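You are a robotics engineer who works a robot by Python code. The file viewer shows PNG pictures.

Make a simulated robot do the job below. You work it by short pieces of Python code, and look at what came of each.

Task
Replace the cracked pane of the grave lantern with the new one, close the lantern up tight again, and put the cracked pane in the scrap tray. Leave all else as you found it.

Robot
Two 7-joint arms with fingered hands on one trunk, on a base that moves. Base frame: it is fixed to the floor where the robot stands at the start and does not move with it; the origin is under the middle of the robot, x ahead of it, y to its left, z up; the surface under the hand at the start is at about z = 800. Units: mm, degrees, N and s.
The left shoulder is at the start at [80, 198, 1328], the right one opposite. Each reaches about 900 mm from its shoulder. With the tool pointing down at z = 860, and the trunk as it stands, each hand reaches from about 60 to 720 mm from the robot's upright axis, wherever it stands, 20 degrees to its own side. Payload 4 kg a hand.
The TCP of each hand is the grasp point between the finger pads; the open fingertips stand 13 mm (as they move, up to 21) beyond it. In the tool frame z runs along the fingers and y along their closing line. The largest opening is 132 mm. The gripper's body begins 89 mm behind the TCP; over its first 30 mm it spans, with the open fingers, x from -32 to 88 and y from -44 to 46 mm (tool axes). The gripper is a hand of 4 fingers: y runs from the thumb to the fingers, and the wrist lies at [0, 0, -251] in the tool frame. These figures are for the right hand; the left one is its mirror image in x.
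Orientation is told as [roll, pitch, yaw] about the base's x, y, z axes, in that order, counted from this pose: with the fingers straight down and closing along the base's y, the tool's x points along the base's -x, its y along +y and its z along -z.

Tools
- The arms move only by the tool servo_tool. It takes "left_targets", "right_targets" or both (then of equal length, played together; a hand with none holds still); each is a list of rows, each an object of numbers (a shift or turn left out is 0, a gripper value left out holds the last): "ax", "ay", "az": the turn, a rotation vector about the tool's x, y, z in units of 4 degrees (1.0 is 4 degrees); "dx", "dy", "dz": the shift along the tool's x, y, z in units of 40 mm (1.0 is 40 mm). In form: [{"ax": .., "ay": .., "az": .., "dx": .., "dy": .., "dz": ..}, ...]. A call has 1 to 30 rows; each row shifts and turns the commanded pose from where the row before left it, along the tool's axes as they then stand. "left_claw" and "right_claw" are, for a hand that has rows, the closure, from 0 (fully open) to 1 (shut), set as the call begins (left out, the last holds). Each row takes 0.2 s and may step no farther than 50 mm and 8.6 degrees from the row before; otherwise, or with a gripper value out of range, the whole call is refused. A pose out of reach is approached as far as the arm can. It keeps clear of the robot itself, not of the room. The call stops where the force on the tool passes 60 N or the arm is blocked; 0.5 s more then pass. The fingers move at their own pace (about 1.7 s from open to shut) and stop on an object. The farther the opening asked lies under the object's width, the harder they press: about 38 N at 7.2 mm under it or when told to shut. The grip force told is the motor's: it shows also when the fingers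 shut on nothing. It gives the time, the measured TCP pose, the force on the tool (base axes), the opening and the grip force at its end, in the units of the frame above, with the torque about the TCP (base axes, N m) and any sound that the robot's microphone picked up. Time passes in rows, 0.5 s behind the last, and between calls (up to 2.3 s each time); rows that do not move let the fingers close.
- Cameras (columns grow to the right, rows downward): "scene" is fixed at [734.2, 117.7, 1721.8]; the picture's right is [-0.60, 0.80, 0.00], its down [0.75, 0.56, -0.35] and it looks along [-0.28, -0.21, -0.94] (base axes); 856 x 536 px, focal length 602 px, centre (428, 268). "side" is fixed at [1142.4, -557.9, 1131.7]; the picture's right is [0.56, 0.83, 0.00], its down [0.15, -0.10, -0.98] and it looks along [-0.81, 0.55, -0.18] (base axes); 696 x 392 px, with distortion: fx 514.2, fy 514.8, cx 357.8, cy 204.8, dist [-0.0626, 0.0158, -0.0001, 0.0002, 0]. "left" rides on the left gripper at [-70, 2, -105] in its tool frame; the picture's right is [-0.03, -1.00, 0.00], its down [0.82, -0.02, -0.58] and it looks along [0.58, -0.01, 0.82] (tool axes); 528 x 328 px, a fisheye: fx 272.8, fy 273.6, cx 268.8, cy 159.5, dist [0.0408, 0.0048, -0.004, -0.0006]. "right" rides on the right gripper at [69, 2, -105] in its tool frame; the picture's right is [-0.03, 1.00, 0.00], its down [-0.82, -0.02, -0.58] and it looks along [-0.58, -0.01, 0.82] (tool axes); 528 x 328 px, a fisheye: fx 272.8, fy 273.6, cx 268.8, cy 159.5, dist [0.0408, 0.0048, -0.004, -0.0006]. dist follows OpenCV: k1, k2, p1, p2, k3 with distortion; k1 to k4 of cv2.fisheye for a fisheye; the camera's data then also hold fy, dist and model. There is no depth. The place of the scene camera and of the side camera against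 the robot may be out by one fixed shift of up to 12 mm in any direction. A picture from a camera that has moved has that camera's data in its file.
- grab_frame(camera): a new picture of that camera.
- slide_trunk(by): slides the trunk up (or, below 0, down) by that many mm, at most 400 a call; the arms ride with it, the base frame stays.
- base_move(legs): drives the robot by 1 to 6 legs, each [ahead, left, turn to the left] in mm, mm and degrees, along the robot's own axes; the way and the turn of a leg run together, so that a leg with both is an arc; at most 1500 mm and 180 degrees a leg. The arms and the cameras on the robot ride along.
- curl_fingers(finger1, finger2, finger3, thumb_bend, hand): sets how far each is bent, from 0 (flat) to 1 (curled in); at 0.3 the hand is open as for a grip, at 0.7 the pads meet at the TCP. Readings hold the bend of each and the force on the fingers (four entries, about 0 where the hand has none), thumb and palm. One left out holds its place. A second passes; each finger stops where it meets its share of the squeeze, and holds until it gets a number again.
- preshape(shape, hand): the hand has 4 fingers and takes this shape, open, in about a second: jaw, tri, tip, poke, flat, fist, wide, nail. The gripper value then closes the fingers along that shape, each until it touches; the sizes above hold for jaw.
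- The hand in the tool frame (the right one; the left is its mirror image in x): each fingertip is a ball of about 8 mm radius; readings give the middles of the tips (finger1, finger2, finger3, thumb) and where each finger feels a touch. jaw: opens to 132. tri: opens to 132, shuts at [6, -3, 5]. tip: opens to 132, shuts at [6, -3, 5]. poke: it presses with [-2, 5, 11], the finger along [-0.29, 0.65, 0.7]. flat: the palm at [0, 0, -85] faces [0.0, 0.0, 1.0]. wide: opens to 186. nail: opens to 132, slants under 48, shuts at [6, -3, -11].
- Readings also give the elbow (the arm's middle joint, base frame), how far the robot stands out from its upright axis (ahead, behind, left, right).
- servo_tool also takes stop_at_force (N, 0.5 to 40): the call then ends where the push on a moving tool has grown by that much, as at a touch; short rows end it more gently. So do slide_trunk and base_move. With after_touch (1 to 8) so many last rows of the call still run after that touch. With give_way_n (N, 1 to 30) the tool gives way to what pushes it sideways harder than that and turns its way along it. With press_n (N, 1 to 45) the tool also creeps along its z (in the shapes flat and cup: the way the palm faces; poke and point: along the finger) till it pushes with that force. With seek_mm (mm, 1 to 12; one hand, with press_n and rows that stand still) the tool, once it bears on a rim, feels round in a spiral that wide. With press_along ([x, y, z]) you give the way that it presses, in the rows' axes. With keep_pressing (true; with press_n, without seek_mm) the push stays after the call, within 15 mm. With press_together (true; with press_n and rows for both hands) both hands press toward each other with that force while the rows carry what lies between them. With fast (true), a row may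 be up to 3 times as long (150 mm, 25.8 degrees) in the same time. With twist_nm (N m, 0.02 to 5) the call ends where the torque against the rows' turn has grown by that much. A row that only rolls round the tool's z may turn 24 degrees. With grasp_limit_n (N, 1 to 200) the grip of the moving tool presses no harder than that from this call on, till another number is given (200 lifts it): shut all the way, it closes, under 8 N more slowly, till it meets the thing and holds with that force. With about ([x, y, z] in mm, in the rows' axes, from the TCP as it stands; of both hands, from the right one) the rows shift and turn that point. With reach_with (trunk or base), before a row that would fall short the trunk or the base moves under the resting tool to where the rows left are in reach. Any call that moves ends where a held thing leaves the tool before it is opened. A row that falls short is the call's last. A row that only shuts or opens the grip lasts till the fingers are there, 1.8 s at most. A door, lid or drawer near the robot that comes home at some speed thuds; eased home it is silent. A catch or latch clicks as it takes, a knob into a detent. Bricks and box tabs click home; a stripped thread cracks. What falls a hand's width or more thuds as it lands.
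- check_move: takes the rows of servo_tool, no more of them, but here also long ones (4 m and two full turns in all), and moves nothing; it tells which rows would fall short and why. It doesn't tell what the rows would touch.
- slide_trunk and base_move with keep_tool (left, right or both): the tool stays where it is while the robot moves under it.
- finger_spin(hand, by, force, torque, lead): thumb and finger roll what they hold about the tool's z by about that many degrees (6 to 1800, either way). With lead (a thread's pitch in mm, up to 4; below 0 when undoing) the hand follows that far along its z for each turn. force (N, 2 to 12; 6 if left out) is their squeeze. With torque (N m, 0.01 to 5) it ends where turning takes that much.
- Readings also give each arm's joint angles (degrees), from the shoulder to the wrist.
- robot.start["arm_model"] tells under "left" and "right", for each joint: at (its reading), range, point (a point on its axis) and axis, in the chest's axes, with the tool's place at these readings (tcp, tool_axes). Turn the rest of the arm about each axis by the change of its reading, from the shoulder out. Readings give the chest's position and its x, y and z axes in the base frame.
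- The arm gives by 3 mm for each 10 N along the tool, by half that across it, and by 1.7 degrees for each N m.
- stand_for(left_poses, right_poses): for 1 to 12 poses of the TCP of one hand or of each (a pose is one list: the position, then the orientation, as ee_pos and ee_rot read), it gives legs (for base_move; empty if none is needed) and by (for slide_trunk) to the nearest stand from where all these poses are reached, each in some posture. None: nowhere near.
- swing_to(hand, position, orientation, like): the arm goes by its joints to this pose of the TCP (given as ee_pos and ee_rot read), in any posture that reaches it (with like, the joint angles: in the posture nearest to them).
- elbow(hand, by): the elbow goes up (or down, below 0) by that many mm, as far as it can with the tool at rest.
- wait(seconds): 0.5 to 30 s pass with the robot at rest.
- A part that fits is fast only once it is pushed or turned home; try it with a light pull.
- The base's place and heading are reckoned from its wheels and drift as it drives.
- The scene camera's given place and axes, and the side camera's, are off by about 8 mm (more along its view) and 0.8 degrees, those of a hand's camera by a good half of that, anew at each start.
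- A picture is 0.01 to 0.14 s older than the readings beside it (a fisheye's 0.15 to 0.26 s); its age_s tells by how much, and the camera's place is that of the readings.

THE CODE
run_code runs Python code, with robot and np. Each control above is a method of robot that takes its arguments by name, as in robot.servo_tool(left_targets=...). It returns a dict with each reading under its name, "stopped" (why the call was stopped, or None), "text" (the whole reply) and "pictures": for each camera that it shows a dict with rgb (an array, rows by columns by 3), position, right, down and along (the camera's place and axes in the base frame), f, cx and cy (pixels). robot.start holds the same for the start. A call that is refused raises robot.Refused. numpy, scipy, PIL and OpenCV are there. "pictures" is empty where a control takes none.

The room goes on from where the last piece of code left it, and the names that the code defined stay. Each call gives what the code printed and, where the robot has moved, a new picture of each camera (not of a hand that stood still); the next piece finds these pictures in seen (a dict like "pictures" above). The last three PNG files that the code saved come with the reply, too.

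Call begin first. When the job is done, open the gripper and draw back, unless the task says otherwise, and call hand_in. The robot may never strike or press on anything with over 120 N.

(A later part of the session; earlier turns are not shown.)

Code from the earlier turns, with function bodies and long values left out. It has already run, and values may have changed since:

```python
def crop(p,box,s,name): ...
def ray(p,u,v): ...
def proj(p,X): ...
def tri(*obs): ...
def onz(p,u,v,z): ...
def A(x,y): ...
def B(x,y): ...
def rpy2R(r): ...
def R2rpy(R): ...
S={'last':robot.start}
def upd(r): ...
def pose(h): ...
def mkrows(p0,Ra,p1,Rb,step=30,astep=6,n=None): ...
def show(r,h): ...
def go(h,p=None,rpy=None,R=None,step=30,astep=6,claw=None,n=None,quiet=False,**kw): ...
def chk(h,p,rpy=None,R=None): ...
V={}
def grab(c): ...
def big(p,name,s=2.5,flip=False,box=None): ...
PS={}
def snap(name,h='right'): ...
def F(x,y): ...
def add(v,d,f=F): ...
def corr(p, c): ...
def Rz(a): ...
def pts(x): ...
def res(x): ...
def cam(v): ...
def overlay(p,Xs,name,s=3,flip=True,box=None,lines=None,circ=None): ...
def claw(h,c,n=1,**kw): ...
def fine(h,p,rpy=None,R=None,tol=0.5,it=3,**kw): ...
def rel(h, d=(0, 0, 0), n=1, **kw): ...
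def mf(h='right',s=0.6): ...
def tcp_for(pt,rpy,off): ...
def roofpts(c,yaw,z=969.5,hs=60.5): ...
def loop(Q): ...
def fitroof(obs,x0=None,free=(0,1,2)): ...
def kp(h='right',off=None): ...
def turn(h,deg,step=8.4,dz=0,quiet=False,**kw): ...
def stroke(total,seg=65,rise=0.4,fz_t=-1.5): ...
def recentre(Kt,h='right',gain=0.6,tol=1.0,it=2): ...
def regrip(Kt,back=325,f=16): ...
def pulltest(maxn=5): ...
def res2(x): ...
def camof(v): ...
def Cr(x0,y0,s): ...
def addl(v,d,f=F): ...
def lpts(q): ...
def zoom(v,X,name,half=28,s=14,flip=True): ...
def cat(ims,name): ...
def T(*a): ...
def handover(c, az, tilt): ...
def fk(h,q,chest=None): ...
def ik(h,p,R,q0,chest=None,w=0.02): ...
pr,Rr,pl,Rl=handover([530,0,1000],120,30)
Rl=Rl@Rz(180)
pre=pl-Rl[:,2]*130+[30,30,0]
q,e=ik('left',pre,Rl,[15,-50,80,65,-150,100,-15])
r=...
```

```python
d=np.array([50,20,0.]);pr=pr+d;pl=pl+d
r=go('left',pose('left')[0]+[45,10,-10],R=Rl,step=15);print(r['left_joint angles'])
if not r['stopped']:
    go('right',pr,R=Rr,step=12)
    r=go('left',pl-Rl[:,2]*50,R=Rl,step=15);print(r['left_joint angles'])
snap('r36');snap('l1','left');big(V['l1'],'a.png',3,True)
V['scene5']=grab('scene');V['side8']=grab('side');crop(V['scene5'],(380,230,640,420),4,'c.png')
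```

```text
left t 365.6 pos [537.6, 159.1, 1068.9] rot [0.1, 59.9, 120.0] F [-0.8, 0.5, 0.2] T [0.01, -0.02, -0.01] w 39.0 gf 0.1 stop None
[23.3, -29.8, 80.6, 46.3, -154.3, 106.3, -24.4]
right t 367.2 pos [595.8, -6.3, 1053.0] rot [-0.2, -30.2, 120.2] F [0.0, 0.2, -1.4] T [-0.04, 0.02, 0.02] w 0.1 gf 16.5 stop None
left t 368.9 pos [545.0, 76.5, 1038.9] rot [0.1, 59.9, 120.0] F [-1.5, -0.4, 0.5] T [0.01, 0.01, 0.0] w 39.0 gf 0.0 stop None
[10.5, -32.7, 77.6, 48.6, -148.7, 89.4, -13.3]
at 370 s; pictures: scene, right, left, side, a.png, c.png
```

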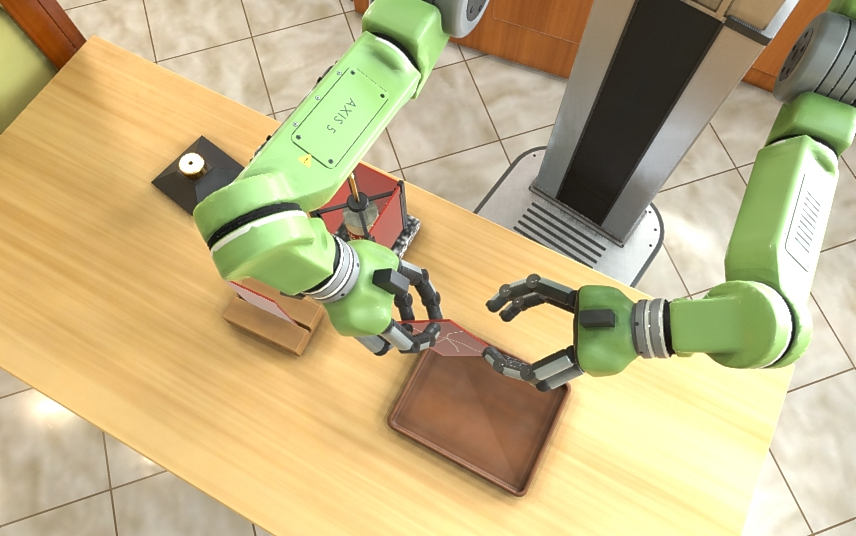

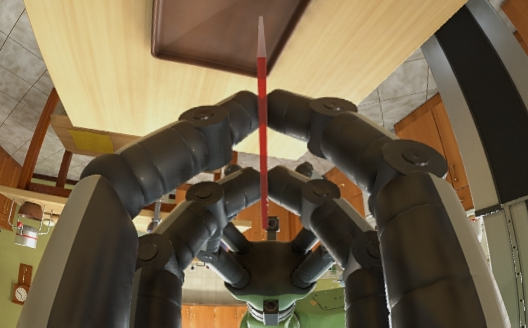

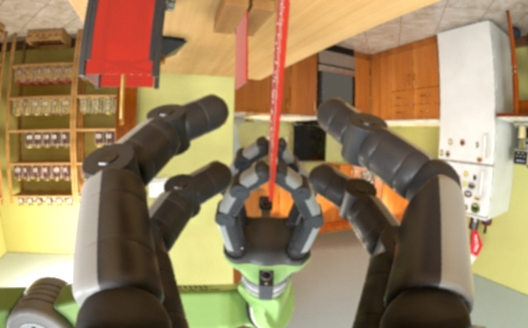

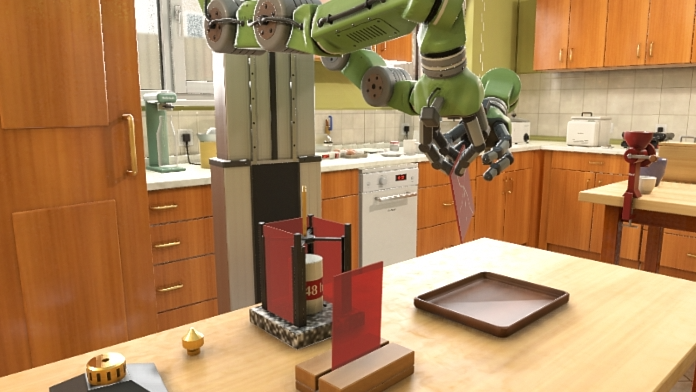

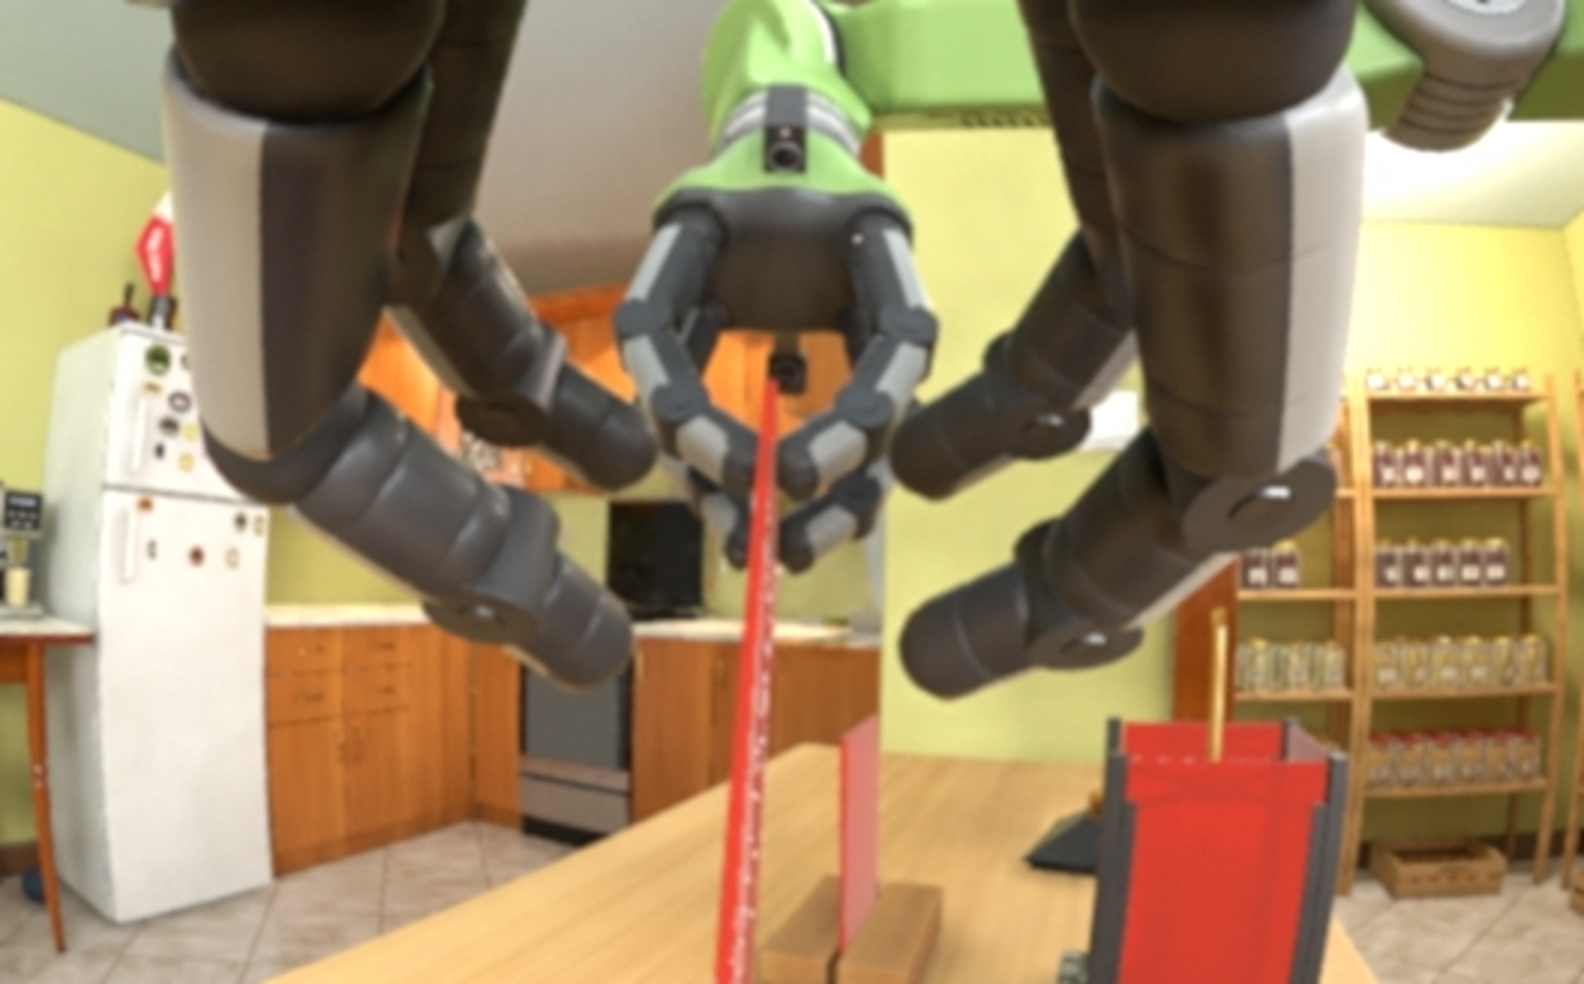

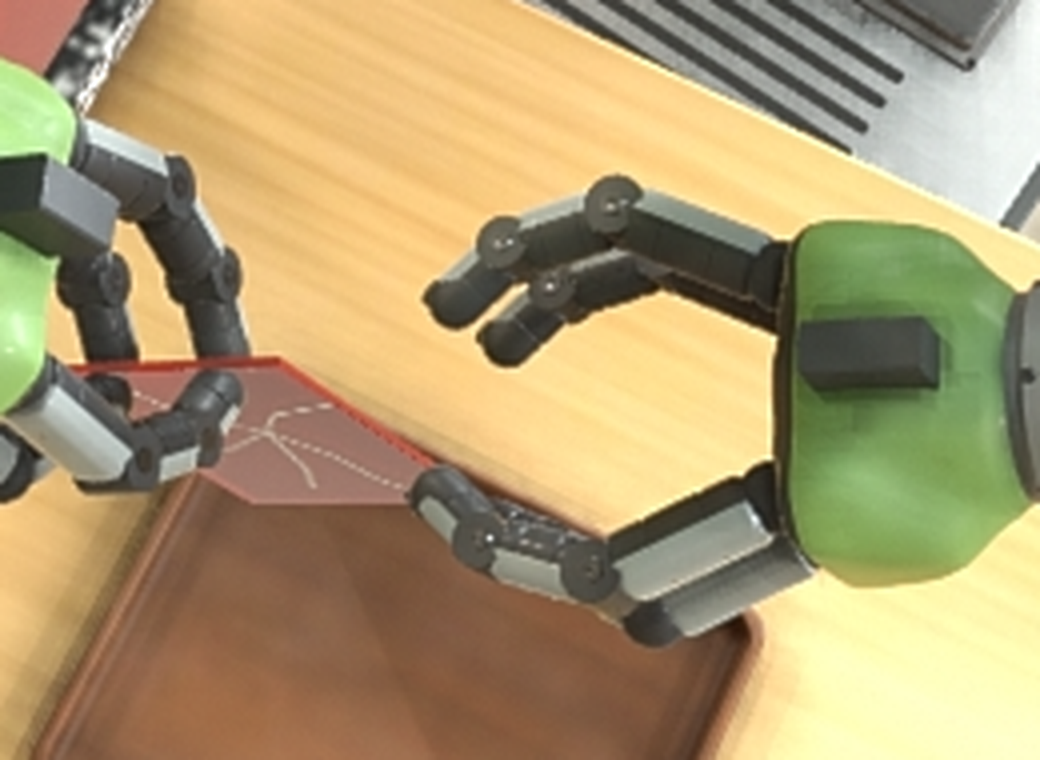

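```python
r=upd(robot.servo_tool(left_targets=[dict(dz=50/40/8,dy=-1.5/40/8)]*8,left_claw=0.8,stop_at_force=3));show(r,'left')
snap('l2','left');big(V['l2'],'a.png',3,True)
V['scene5']=grab('scene');crop(V['scene5'],(380,230,640,420),4,'c.png')
```

```text
left t 372.2 pos [570.9, 40.1, 1016.5] rot [0.1, 59.9, 119.9] F [-0.2, 0.7, 0.2] T [0.03, -0.01, 0.0] w 26.6 gf 0.1 stop None
at 373 s; pictures: scene, left, side, a.png, c.png
```

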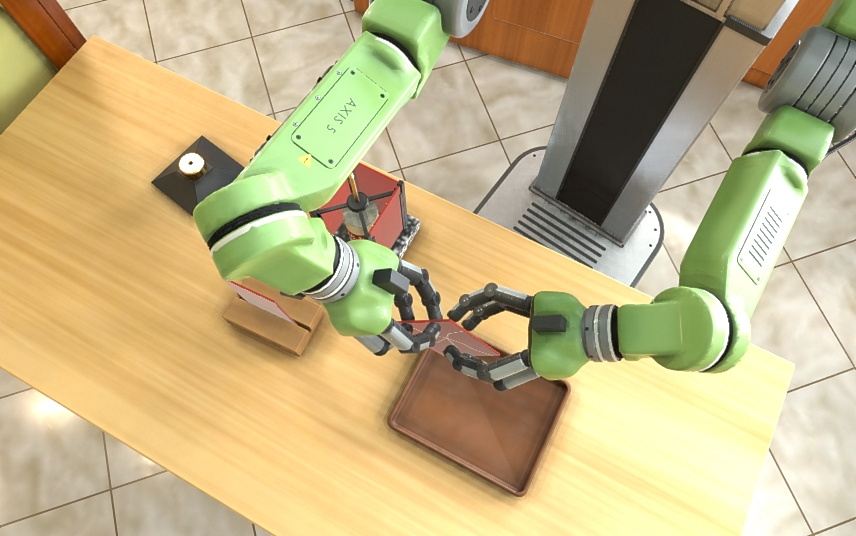

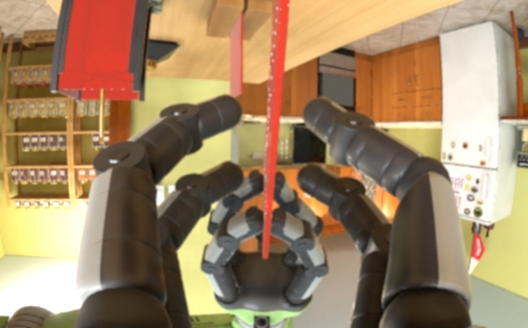

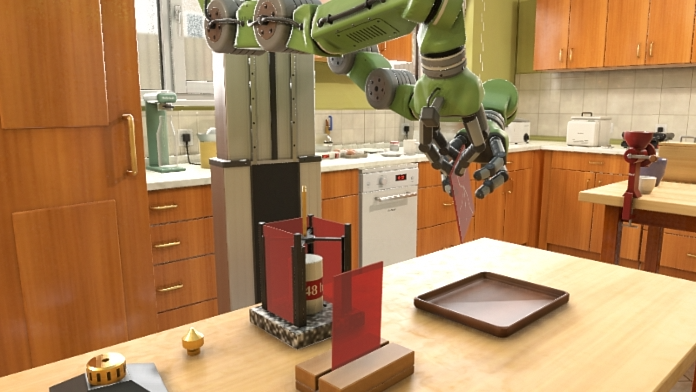

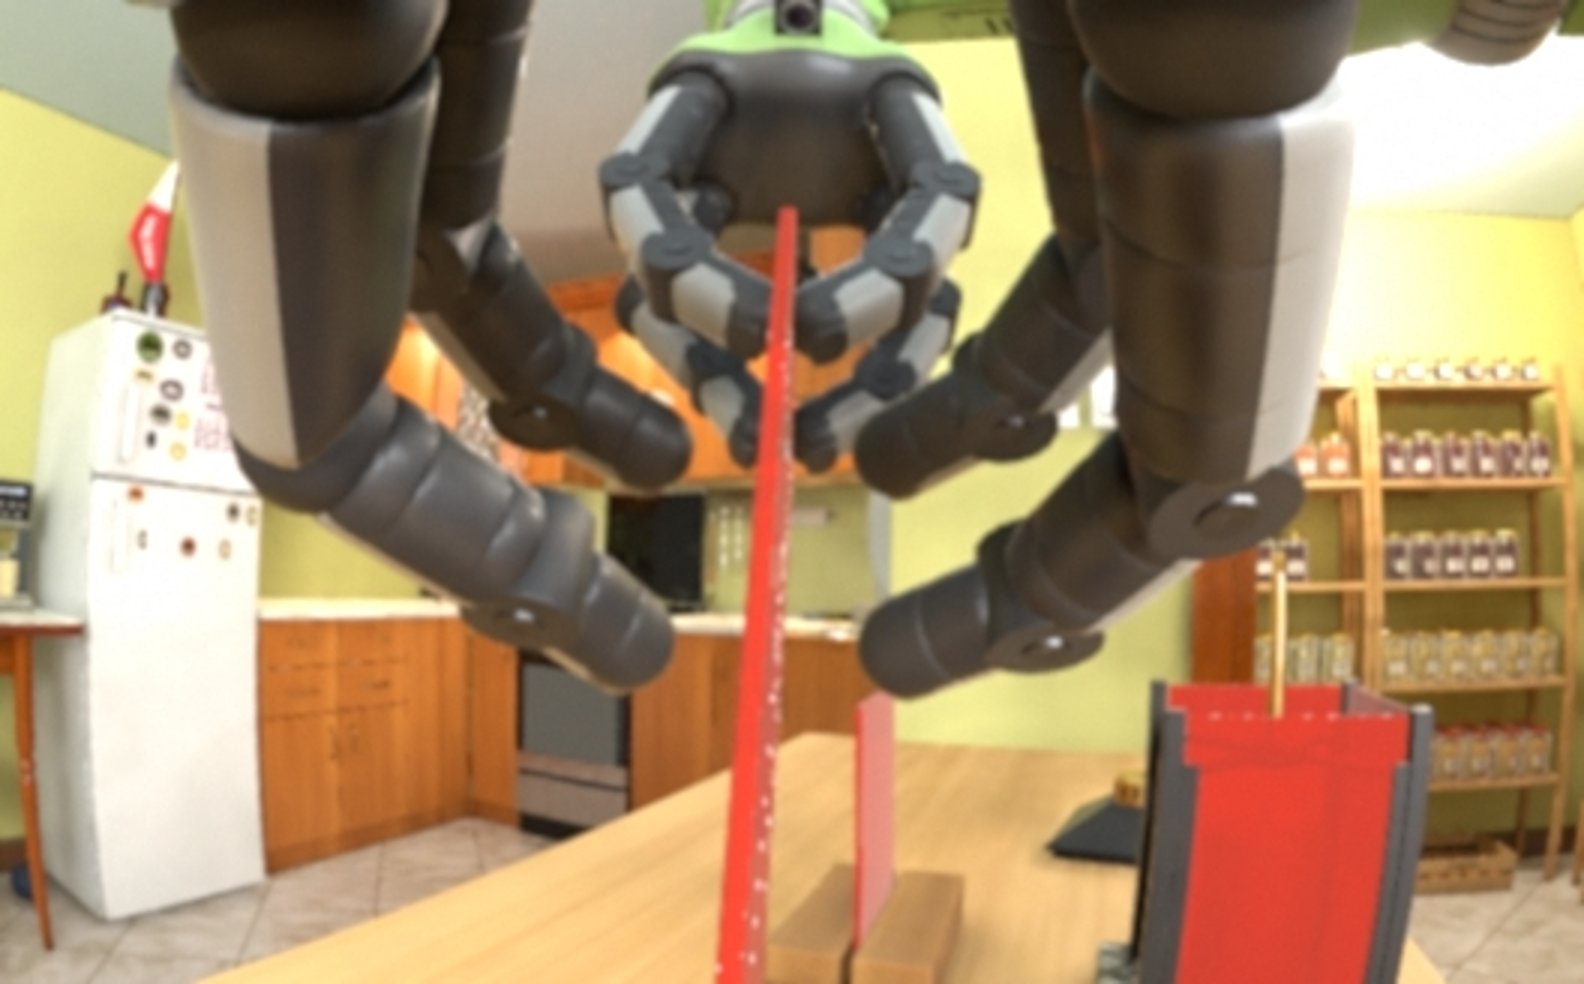

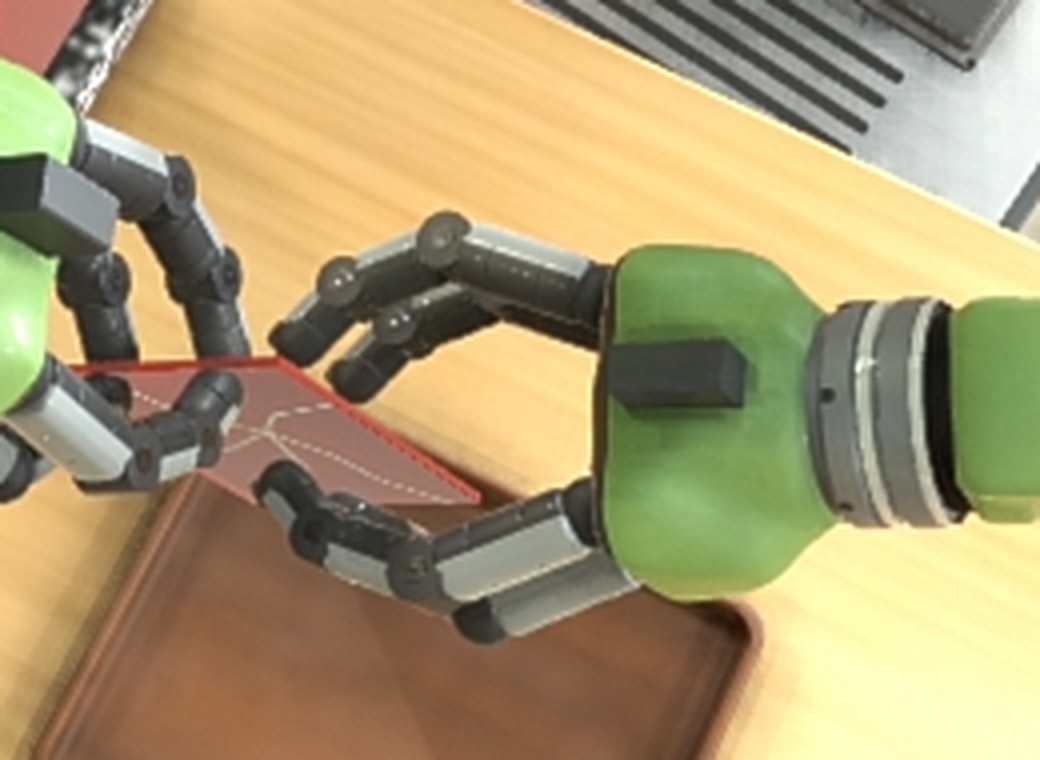

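```python
r=claw('left',1.0,6,grasp_limit_n=16);r=mf('left')
ok=all(t is not None for t in (r.get('left_touch') or [None]));print(ok)
if ok:
    r=claw('right',0.8,3);mf('left')
    r=upd(robot.servo_tool(right_targets=[dict(dz=-50/40/5)]*5));show(r,'right')
    r=upd(robot.servo_tool(left_targets=[dict(dz=-60/40/5)]*5));show(r,'left');mf('left')
snap('l3','left');big(V['l3'],'a.png',2,True)
V['scene5']=grab('scene');crop(V['scene5'],(380,230,640,420),4,'c.png')
```

```text
left t 374.9 pos [570.7, 40.0, 1016.5] rot [-0.1, 59.9, 119.8] F [0.1, -0.9, 0.1] T [0.04, -0.02, -0.04] w 0.1 gf 16.0 stop None
  tips [[-18.2, 6.8, 5.3], [17.5, 7.4, 5.1], [17.3, -6.6, 4.5], [-18.3, -6.2, 5.2]] ff [14.6, 14.0, 12.4, 0.0, 15.7, 0.0]
  meanF [-0.08, -1.06, 0.27] T [0.07, -0.04, -0.03] pos [570.7, 40.0, 1016.5] [-0.1, 59.9, 119.8] ff [14.4, 14.1, 12.2, 0.0, 15.7, 0.0] [[-17.4, 2.0, 5.1], [18.1, 2.6, 5.2], [17.5, -1.1, 3.6], [-17.8, -1.1, 5.6]]
True
right t 377.3 pos [596.0, -6.8, 1053.4] rot [-0.3, -30.3, 120.3] F [0.0, 0.2, 0.1] T [0.01, 0.01, 0.0] w 27.0 gf 0.0 stop None
  tips [[17.6, 21.2, 4.4], [-18.2, 20.9, 5.4], [-17.0, -20.7, 4.8], [18.2, -20.3, 5.5]] ff [0.0, 0.0, 0.0, 0.1, 0.1, 0.1]
  meanF [0.14, -0.04, -0.06] T [0.04, 0.03, 0.01] pos [571.1, 39.8, 1016.3] [0.0, 59.9, 120.0] ff [15.0, 13.6, 13.3, 0.0, 15.4, 0.1] [[-18.8, 2.4, 5.3], [17.7, 2.1, 5.1], [18.0, -0.1, 3.7], [-18.3, -0.6, 5.0]]
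right t 379.4 pos [607.1, -26.7, 1097.1] rot [-0.4, -30.3, 120.3] F [0.8, 0.4, 0.1] T [0.03, -0.01, -0.02] w 27.0 gf 0.1 stop None
left t 380.8 pos [540.8, 83.5, 1044.3] rot [-0.1, 59.9, 120.0] F [0.2, -0.9, -0.4] T [0.01, 0.01, -0.02] w 0.1 gf 16.7 stop None
  meanF [0.21, 0.11, -1.03] T [0.0, -0.01, -0.02] pos [541.2, 83.8, 1044.3] [0.0, 59.9, 120.0] ff [15.2, 13.7, 13.3, 0.0, 15.4, 0.0] [[-17.8, 2.7, 4.8], [17.9, 2.2, 5.1], [17.9, -0.8, 3.8], [-19.2, -1.3, 5.5]]
at 382 s; pictures: scene, right, left, side, a.png, c.png
```

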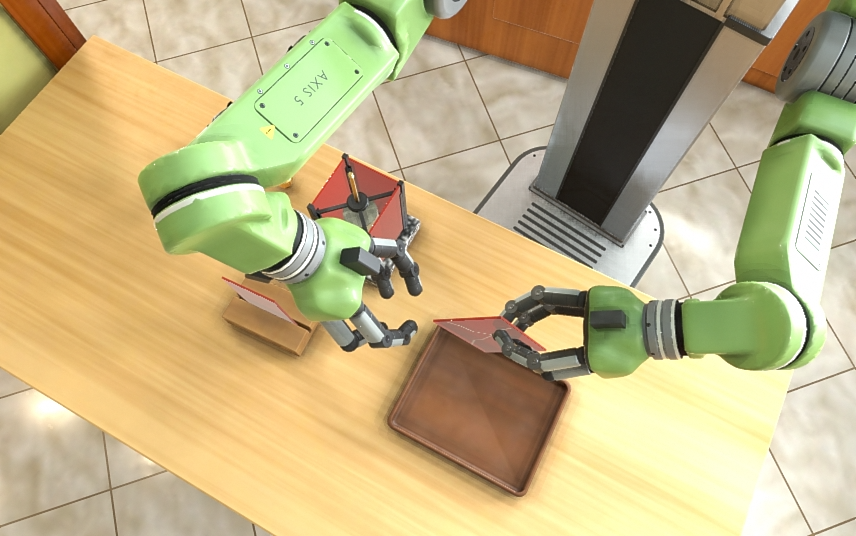

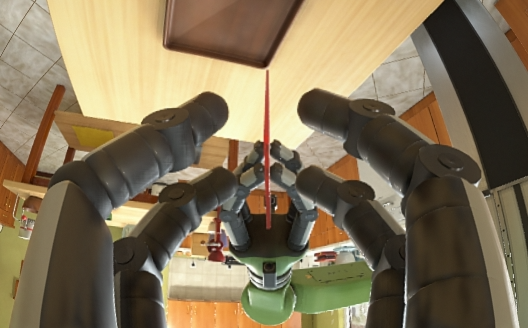

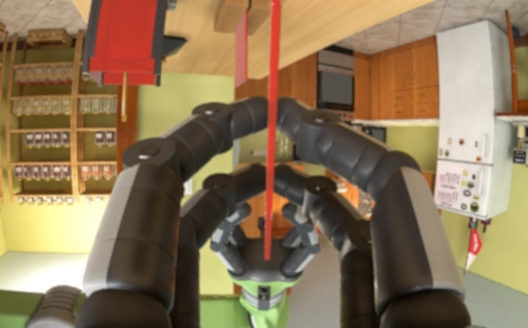

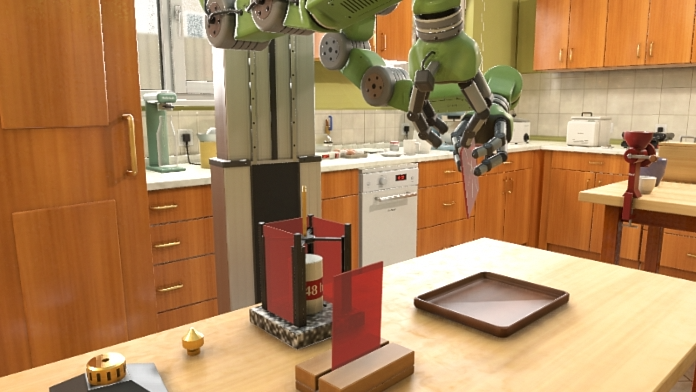

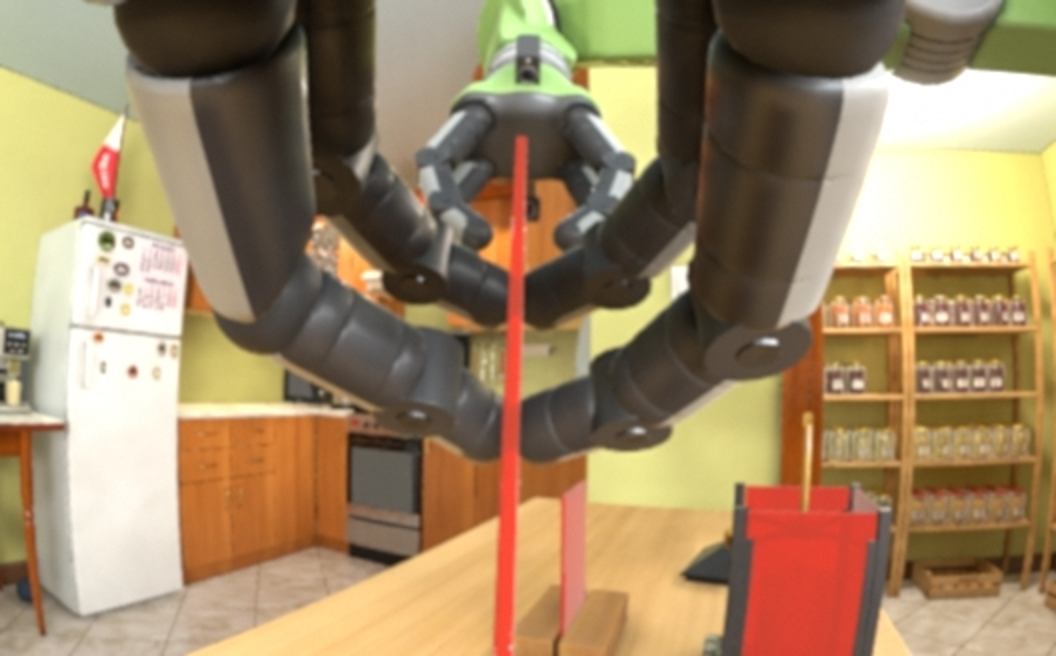

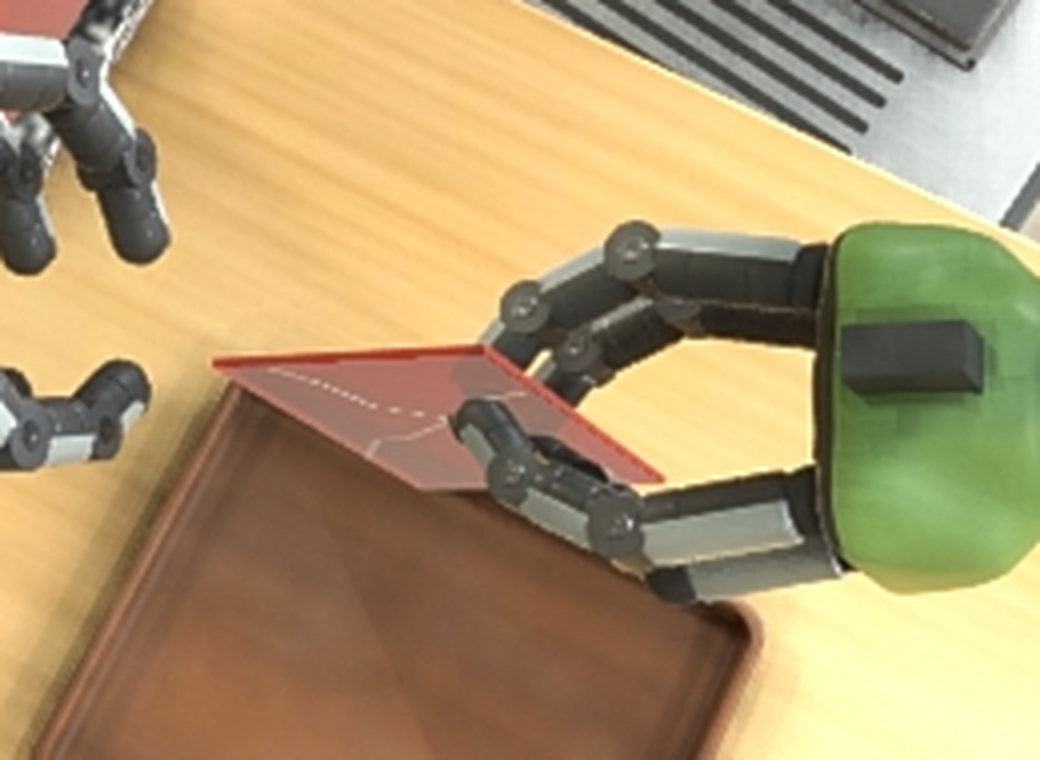

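```python
go('right',[620,-150,1100],[0,0,101],step=20)
r=upd(robot.slide_trunk(by=-50));show(r,'left')
go('right',[673,-239,1000],[0,0,101.5],step=20,claw=0.85)
recentre([673,-239,995],tol=1.5)
snap('r37');big(V['r37'],'a.png',3,True)
V['side9']=grab('side');crop(V['side9'],(290,190,430,392),5,'c.png')
print(S['last']['right_joint angles'])
```

```text
right t 383.7 pos [619.1, -151.9, 1101.0] rot [0.0, 0.0, 100.6] F [0.2, 0.0, -0.5] T [-0.05, -0.01, 0.03] w 27.0 gf 0.0 stop None
left t 384.9 pos [541.2, 84.4, 995.8] rot [-0.1, 59.9, 120.0] F [-0.8, -0.4, -1.6] T [-0.01, 0.05, 0.04] w 0.1 gf 16.6 stop None
right t 386.8 pos [672.8, -239.9, 999.0] rot [0.0, 0.0, 101.6] F [-1.8, -0.3, -0.1] T [0.02, -0.01, 0.03] w 19.6 gf 0.0 stop None
  recentred [ 672.8 -239.9  994. ]
[4.1, 42.2, 33.7, 23.0, 137.7, 122.4, -58.1]
at 387 s; pictures: scene, right, left, side, a.png, c.png
```

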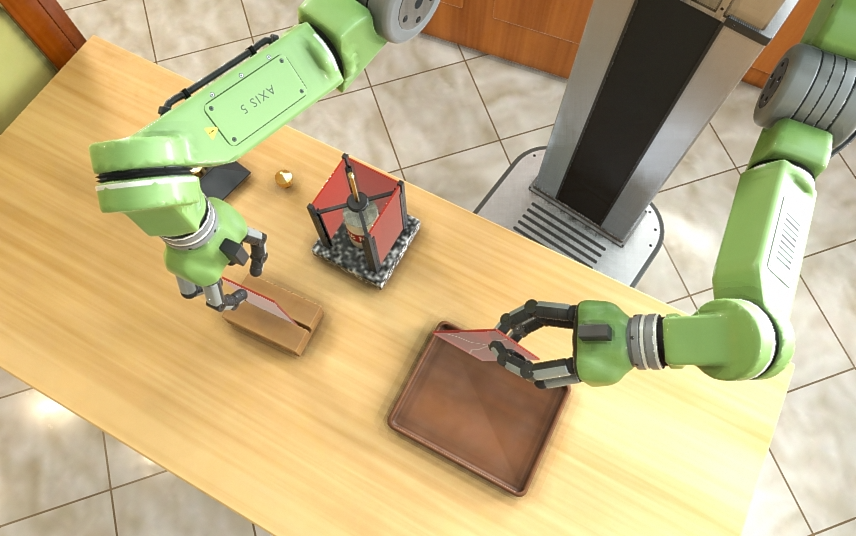

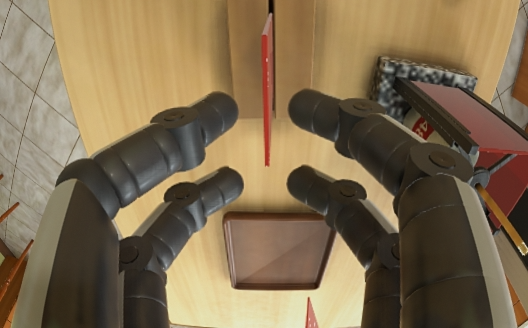

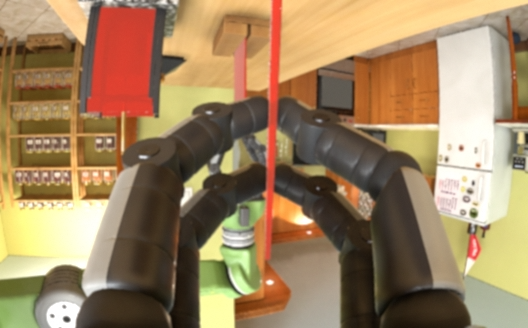

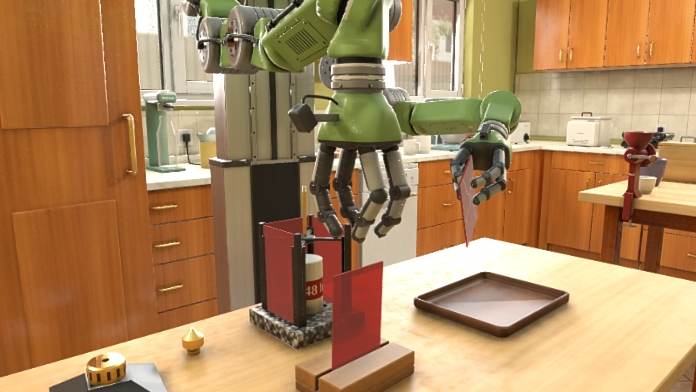

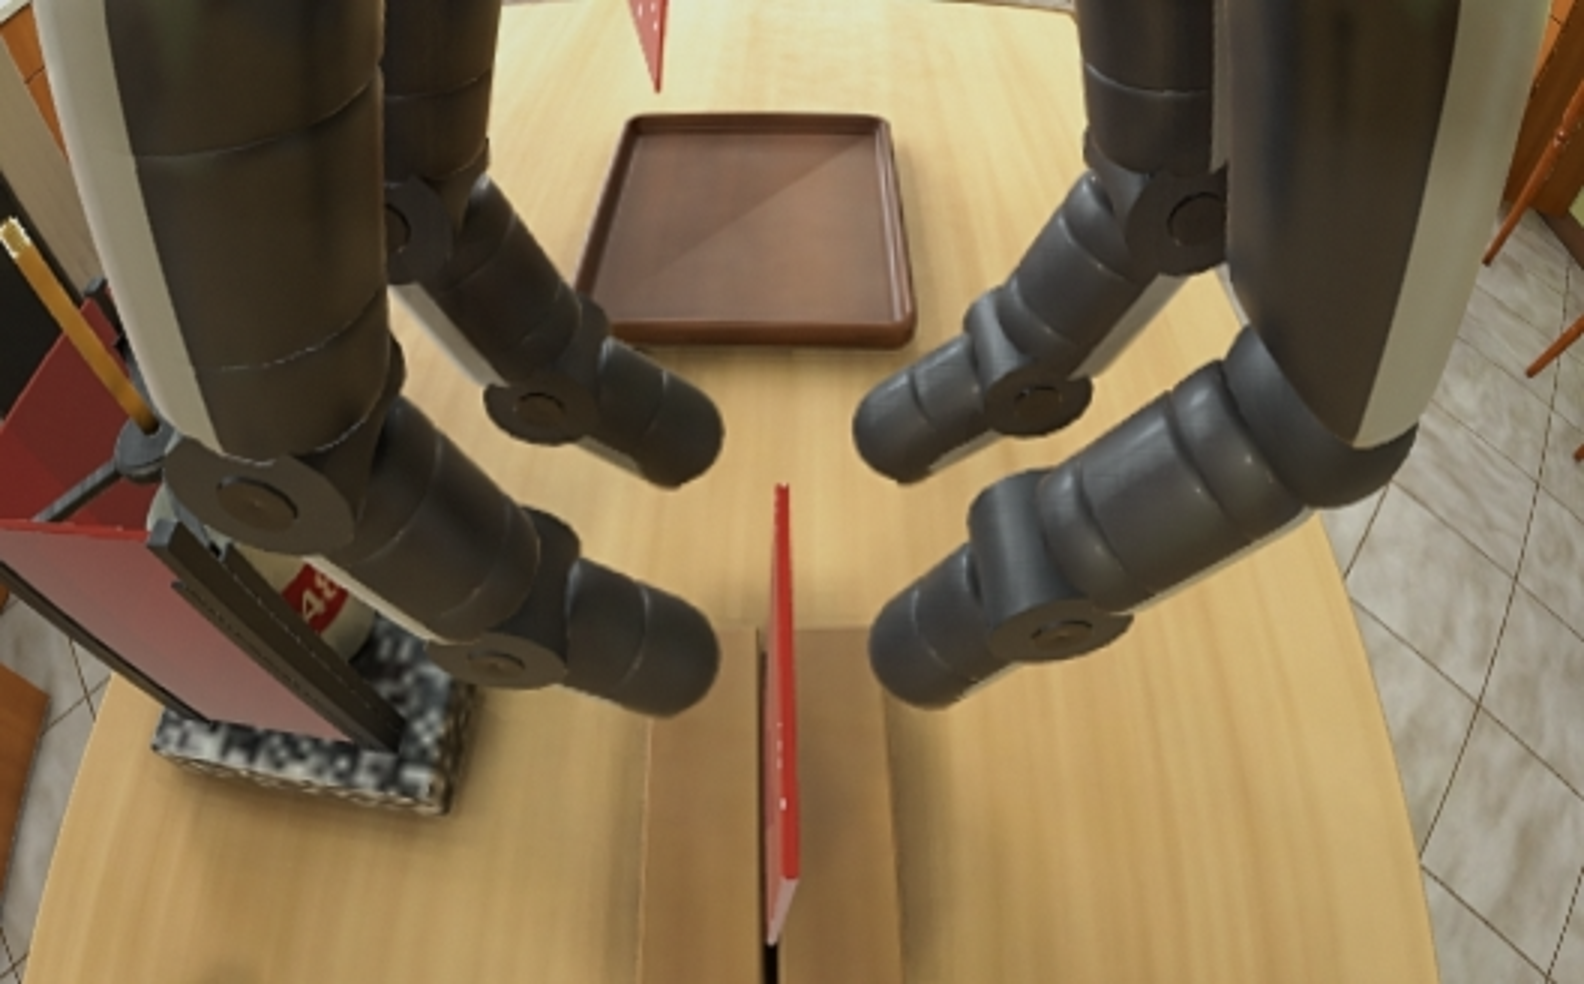

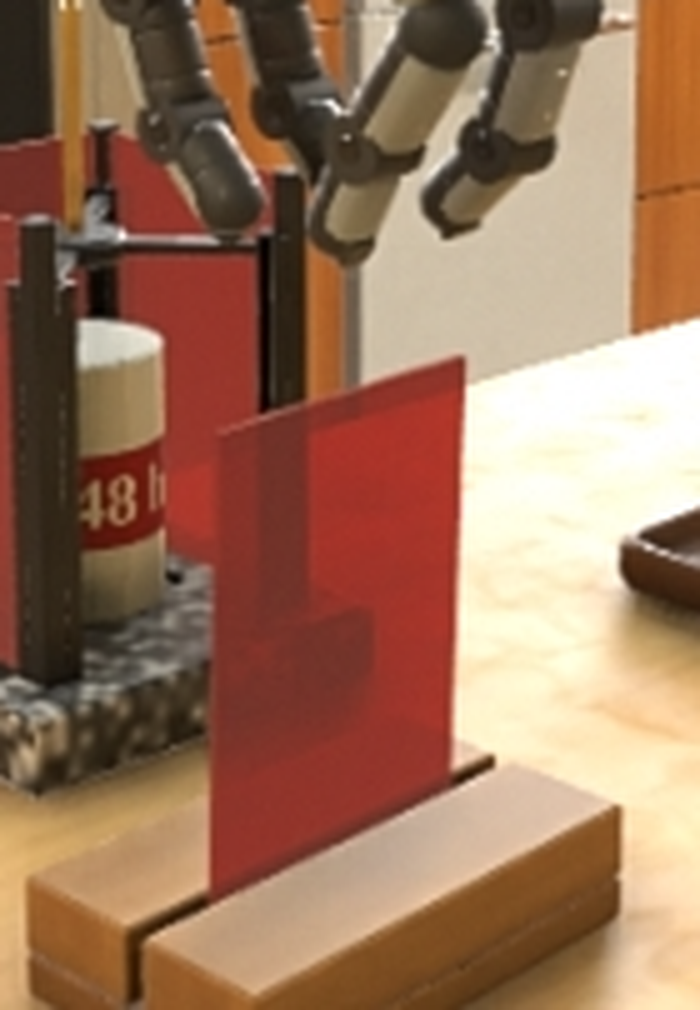

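```python
def ray_t(v,x,y):
    o,d=ray(cam(v),*F(x,y));p,R=PS[v];return R.T@(o-p),R.T@d
def edge(v,far,near,W=82.5):
    o,a=ray_t(v,*far);_,b=ray_t(v,*near)
    a=a/a[2];b=b/b[2];h=W/np.linalg.norm(a-b)
    return o+a*h,o+b*h
for v,f_,n_ in [('r33',(793,295),(799,815)),('r34',(791,296),(799,812)),('r37',(782,485),(789,877))]:
    a,b=edge(v,f_,n_);print(v,a,b,(a+b)/2, PS[v][0]+PS[v][1]@((a+b)/2))
print(tri((cam('r37'),*F(782,485)),(cam('side9'),*Cr(290,190,5)(465,355))),tri((cam('r37'),*F(789,877)),(cam('side9'),*Cr(290,190,5)(217,434))))
```

```text
r33 [-39.62   1.15  -8.49] [42.86  2.67 -8.49] [ 1.62  1.91 -8.49] [ 524.29 -203.07  965.1 ]
r34 [-40.93  -0.06  -5.75] [41.56  1.2  -5.75] [ 0.32  0.57 -5.75] [ 526.21 -202.39  980.85]
r37 [-42.82   1.59  48.16] [39.68  1.72 48.16] [-1.57  1.66 48.16] [ 671.26 -238.59  950.34]
(array([ 662.76, -195.39,  947.2 ]), array([0.45, 0.45])) (array([ 679.76, -277.8 ,  946.75]), array([0.71, 0.71]))
at 387 s; pictures: none, as the robot has not moved
```

```python
r=go('right',[671.3,-238.2,943],[0,0,101.6],step=6,stop_at_force=3);mf()
snap('r38');big(V['r38'],'a.png',3,True)
if not r['stopped']:
    r=claw('right',1.0,6,grasp_limit_n=18);mf()
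    snap('r39');big(V['r39'],'b.png',3,True)
crop(grab('side'),(290,190,430,392),5,'c.png')
```

```text
right t 390.0 pos [669.7, -238.7, 944.2] rot [0.0, 0.0, 101.6] F [-1.0, -0.4, 0.0] T [0.01, 0.0, 0.0] w 19.6 gf 0.1 stop None
  meanF [0.03, 0.11, 0.33] T [0.01, 0.0, 0.02] pos [669.7, -238.9, 944.3] [0.0, 0.0, 101.6] ff [0.0, 0.1, 0.1, 0.1, 0.0, 0.0] None
right t 394.1 pos [669.3, -237.3, 944.9] rot [0.0, 0.0, 101.6] F [0.0, -0.4, 0.2] T [-0.02, 0.02, -0.03] w 0.4 gf 17.8 stop None
  tips [[18.0, 5.3, 5.0], [-18.0, 5.9, 3.9], [-18.3, -6.6, 5.2], [17.7, -6.8, 4.9]] ff [16.6, 15.3, 15.2, 0.0, 16.6, 0.0]
  meanF [-0.01, 0.21, 0.33] T [0.0, 0.02, 0.01] pos [669.2, -237.2, 944.7] [0.0, 0.0, 101.6] ff [16.6, 15.3, 15.3, 0.0, 16.7, 0.1] [[18.0, 0.9, 5.0], [-18.1, 0.6, 3.8], [-18.0, -2.4, 3.7], [18.1, -2.4, 3.9]]
at 395 s; pictures: scene, right, side, a.png, b.png, c.png
```

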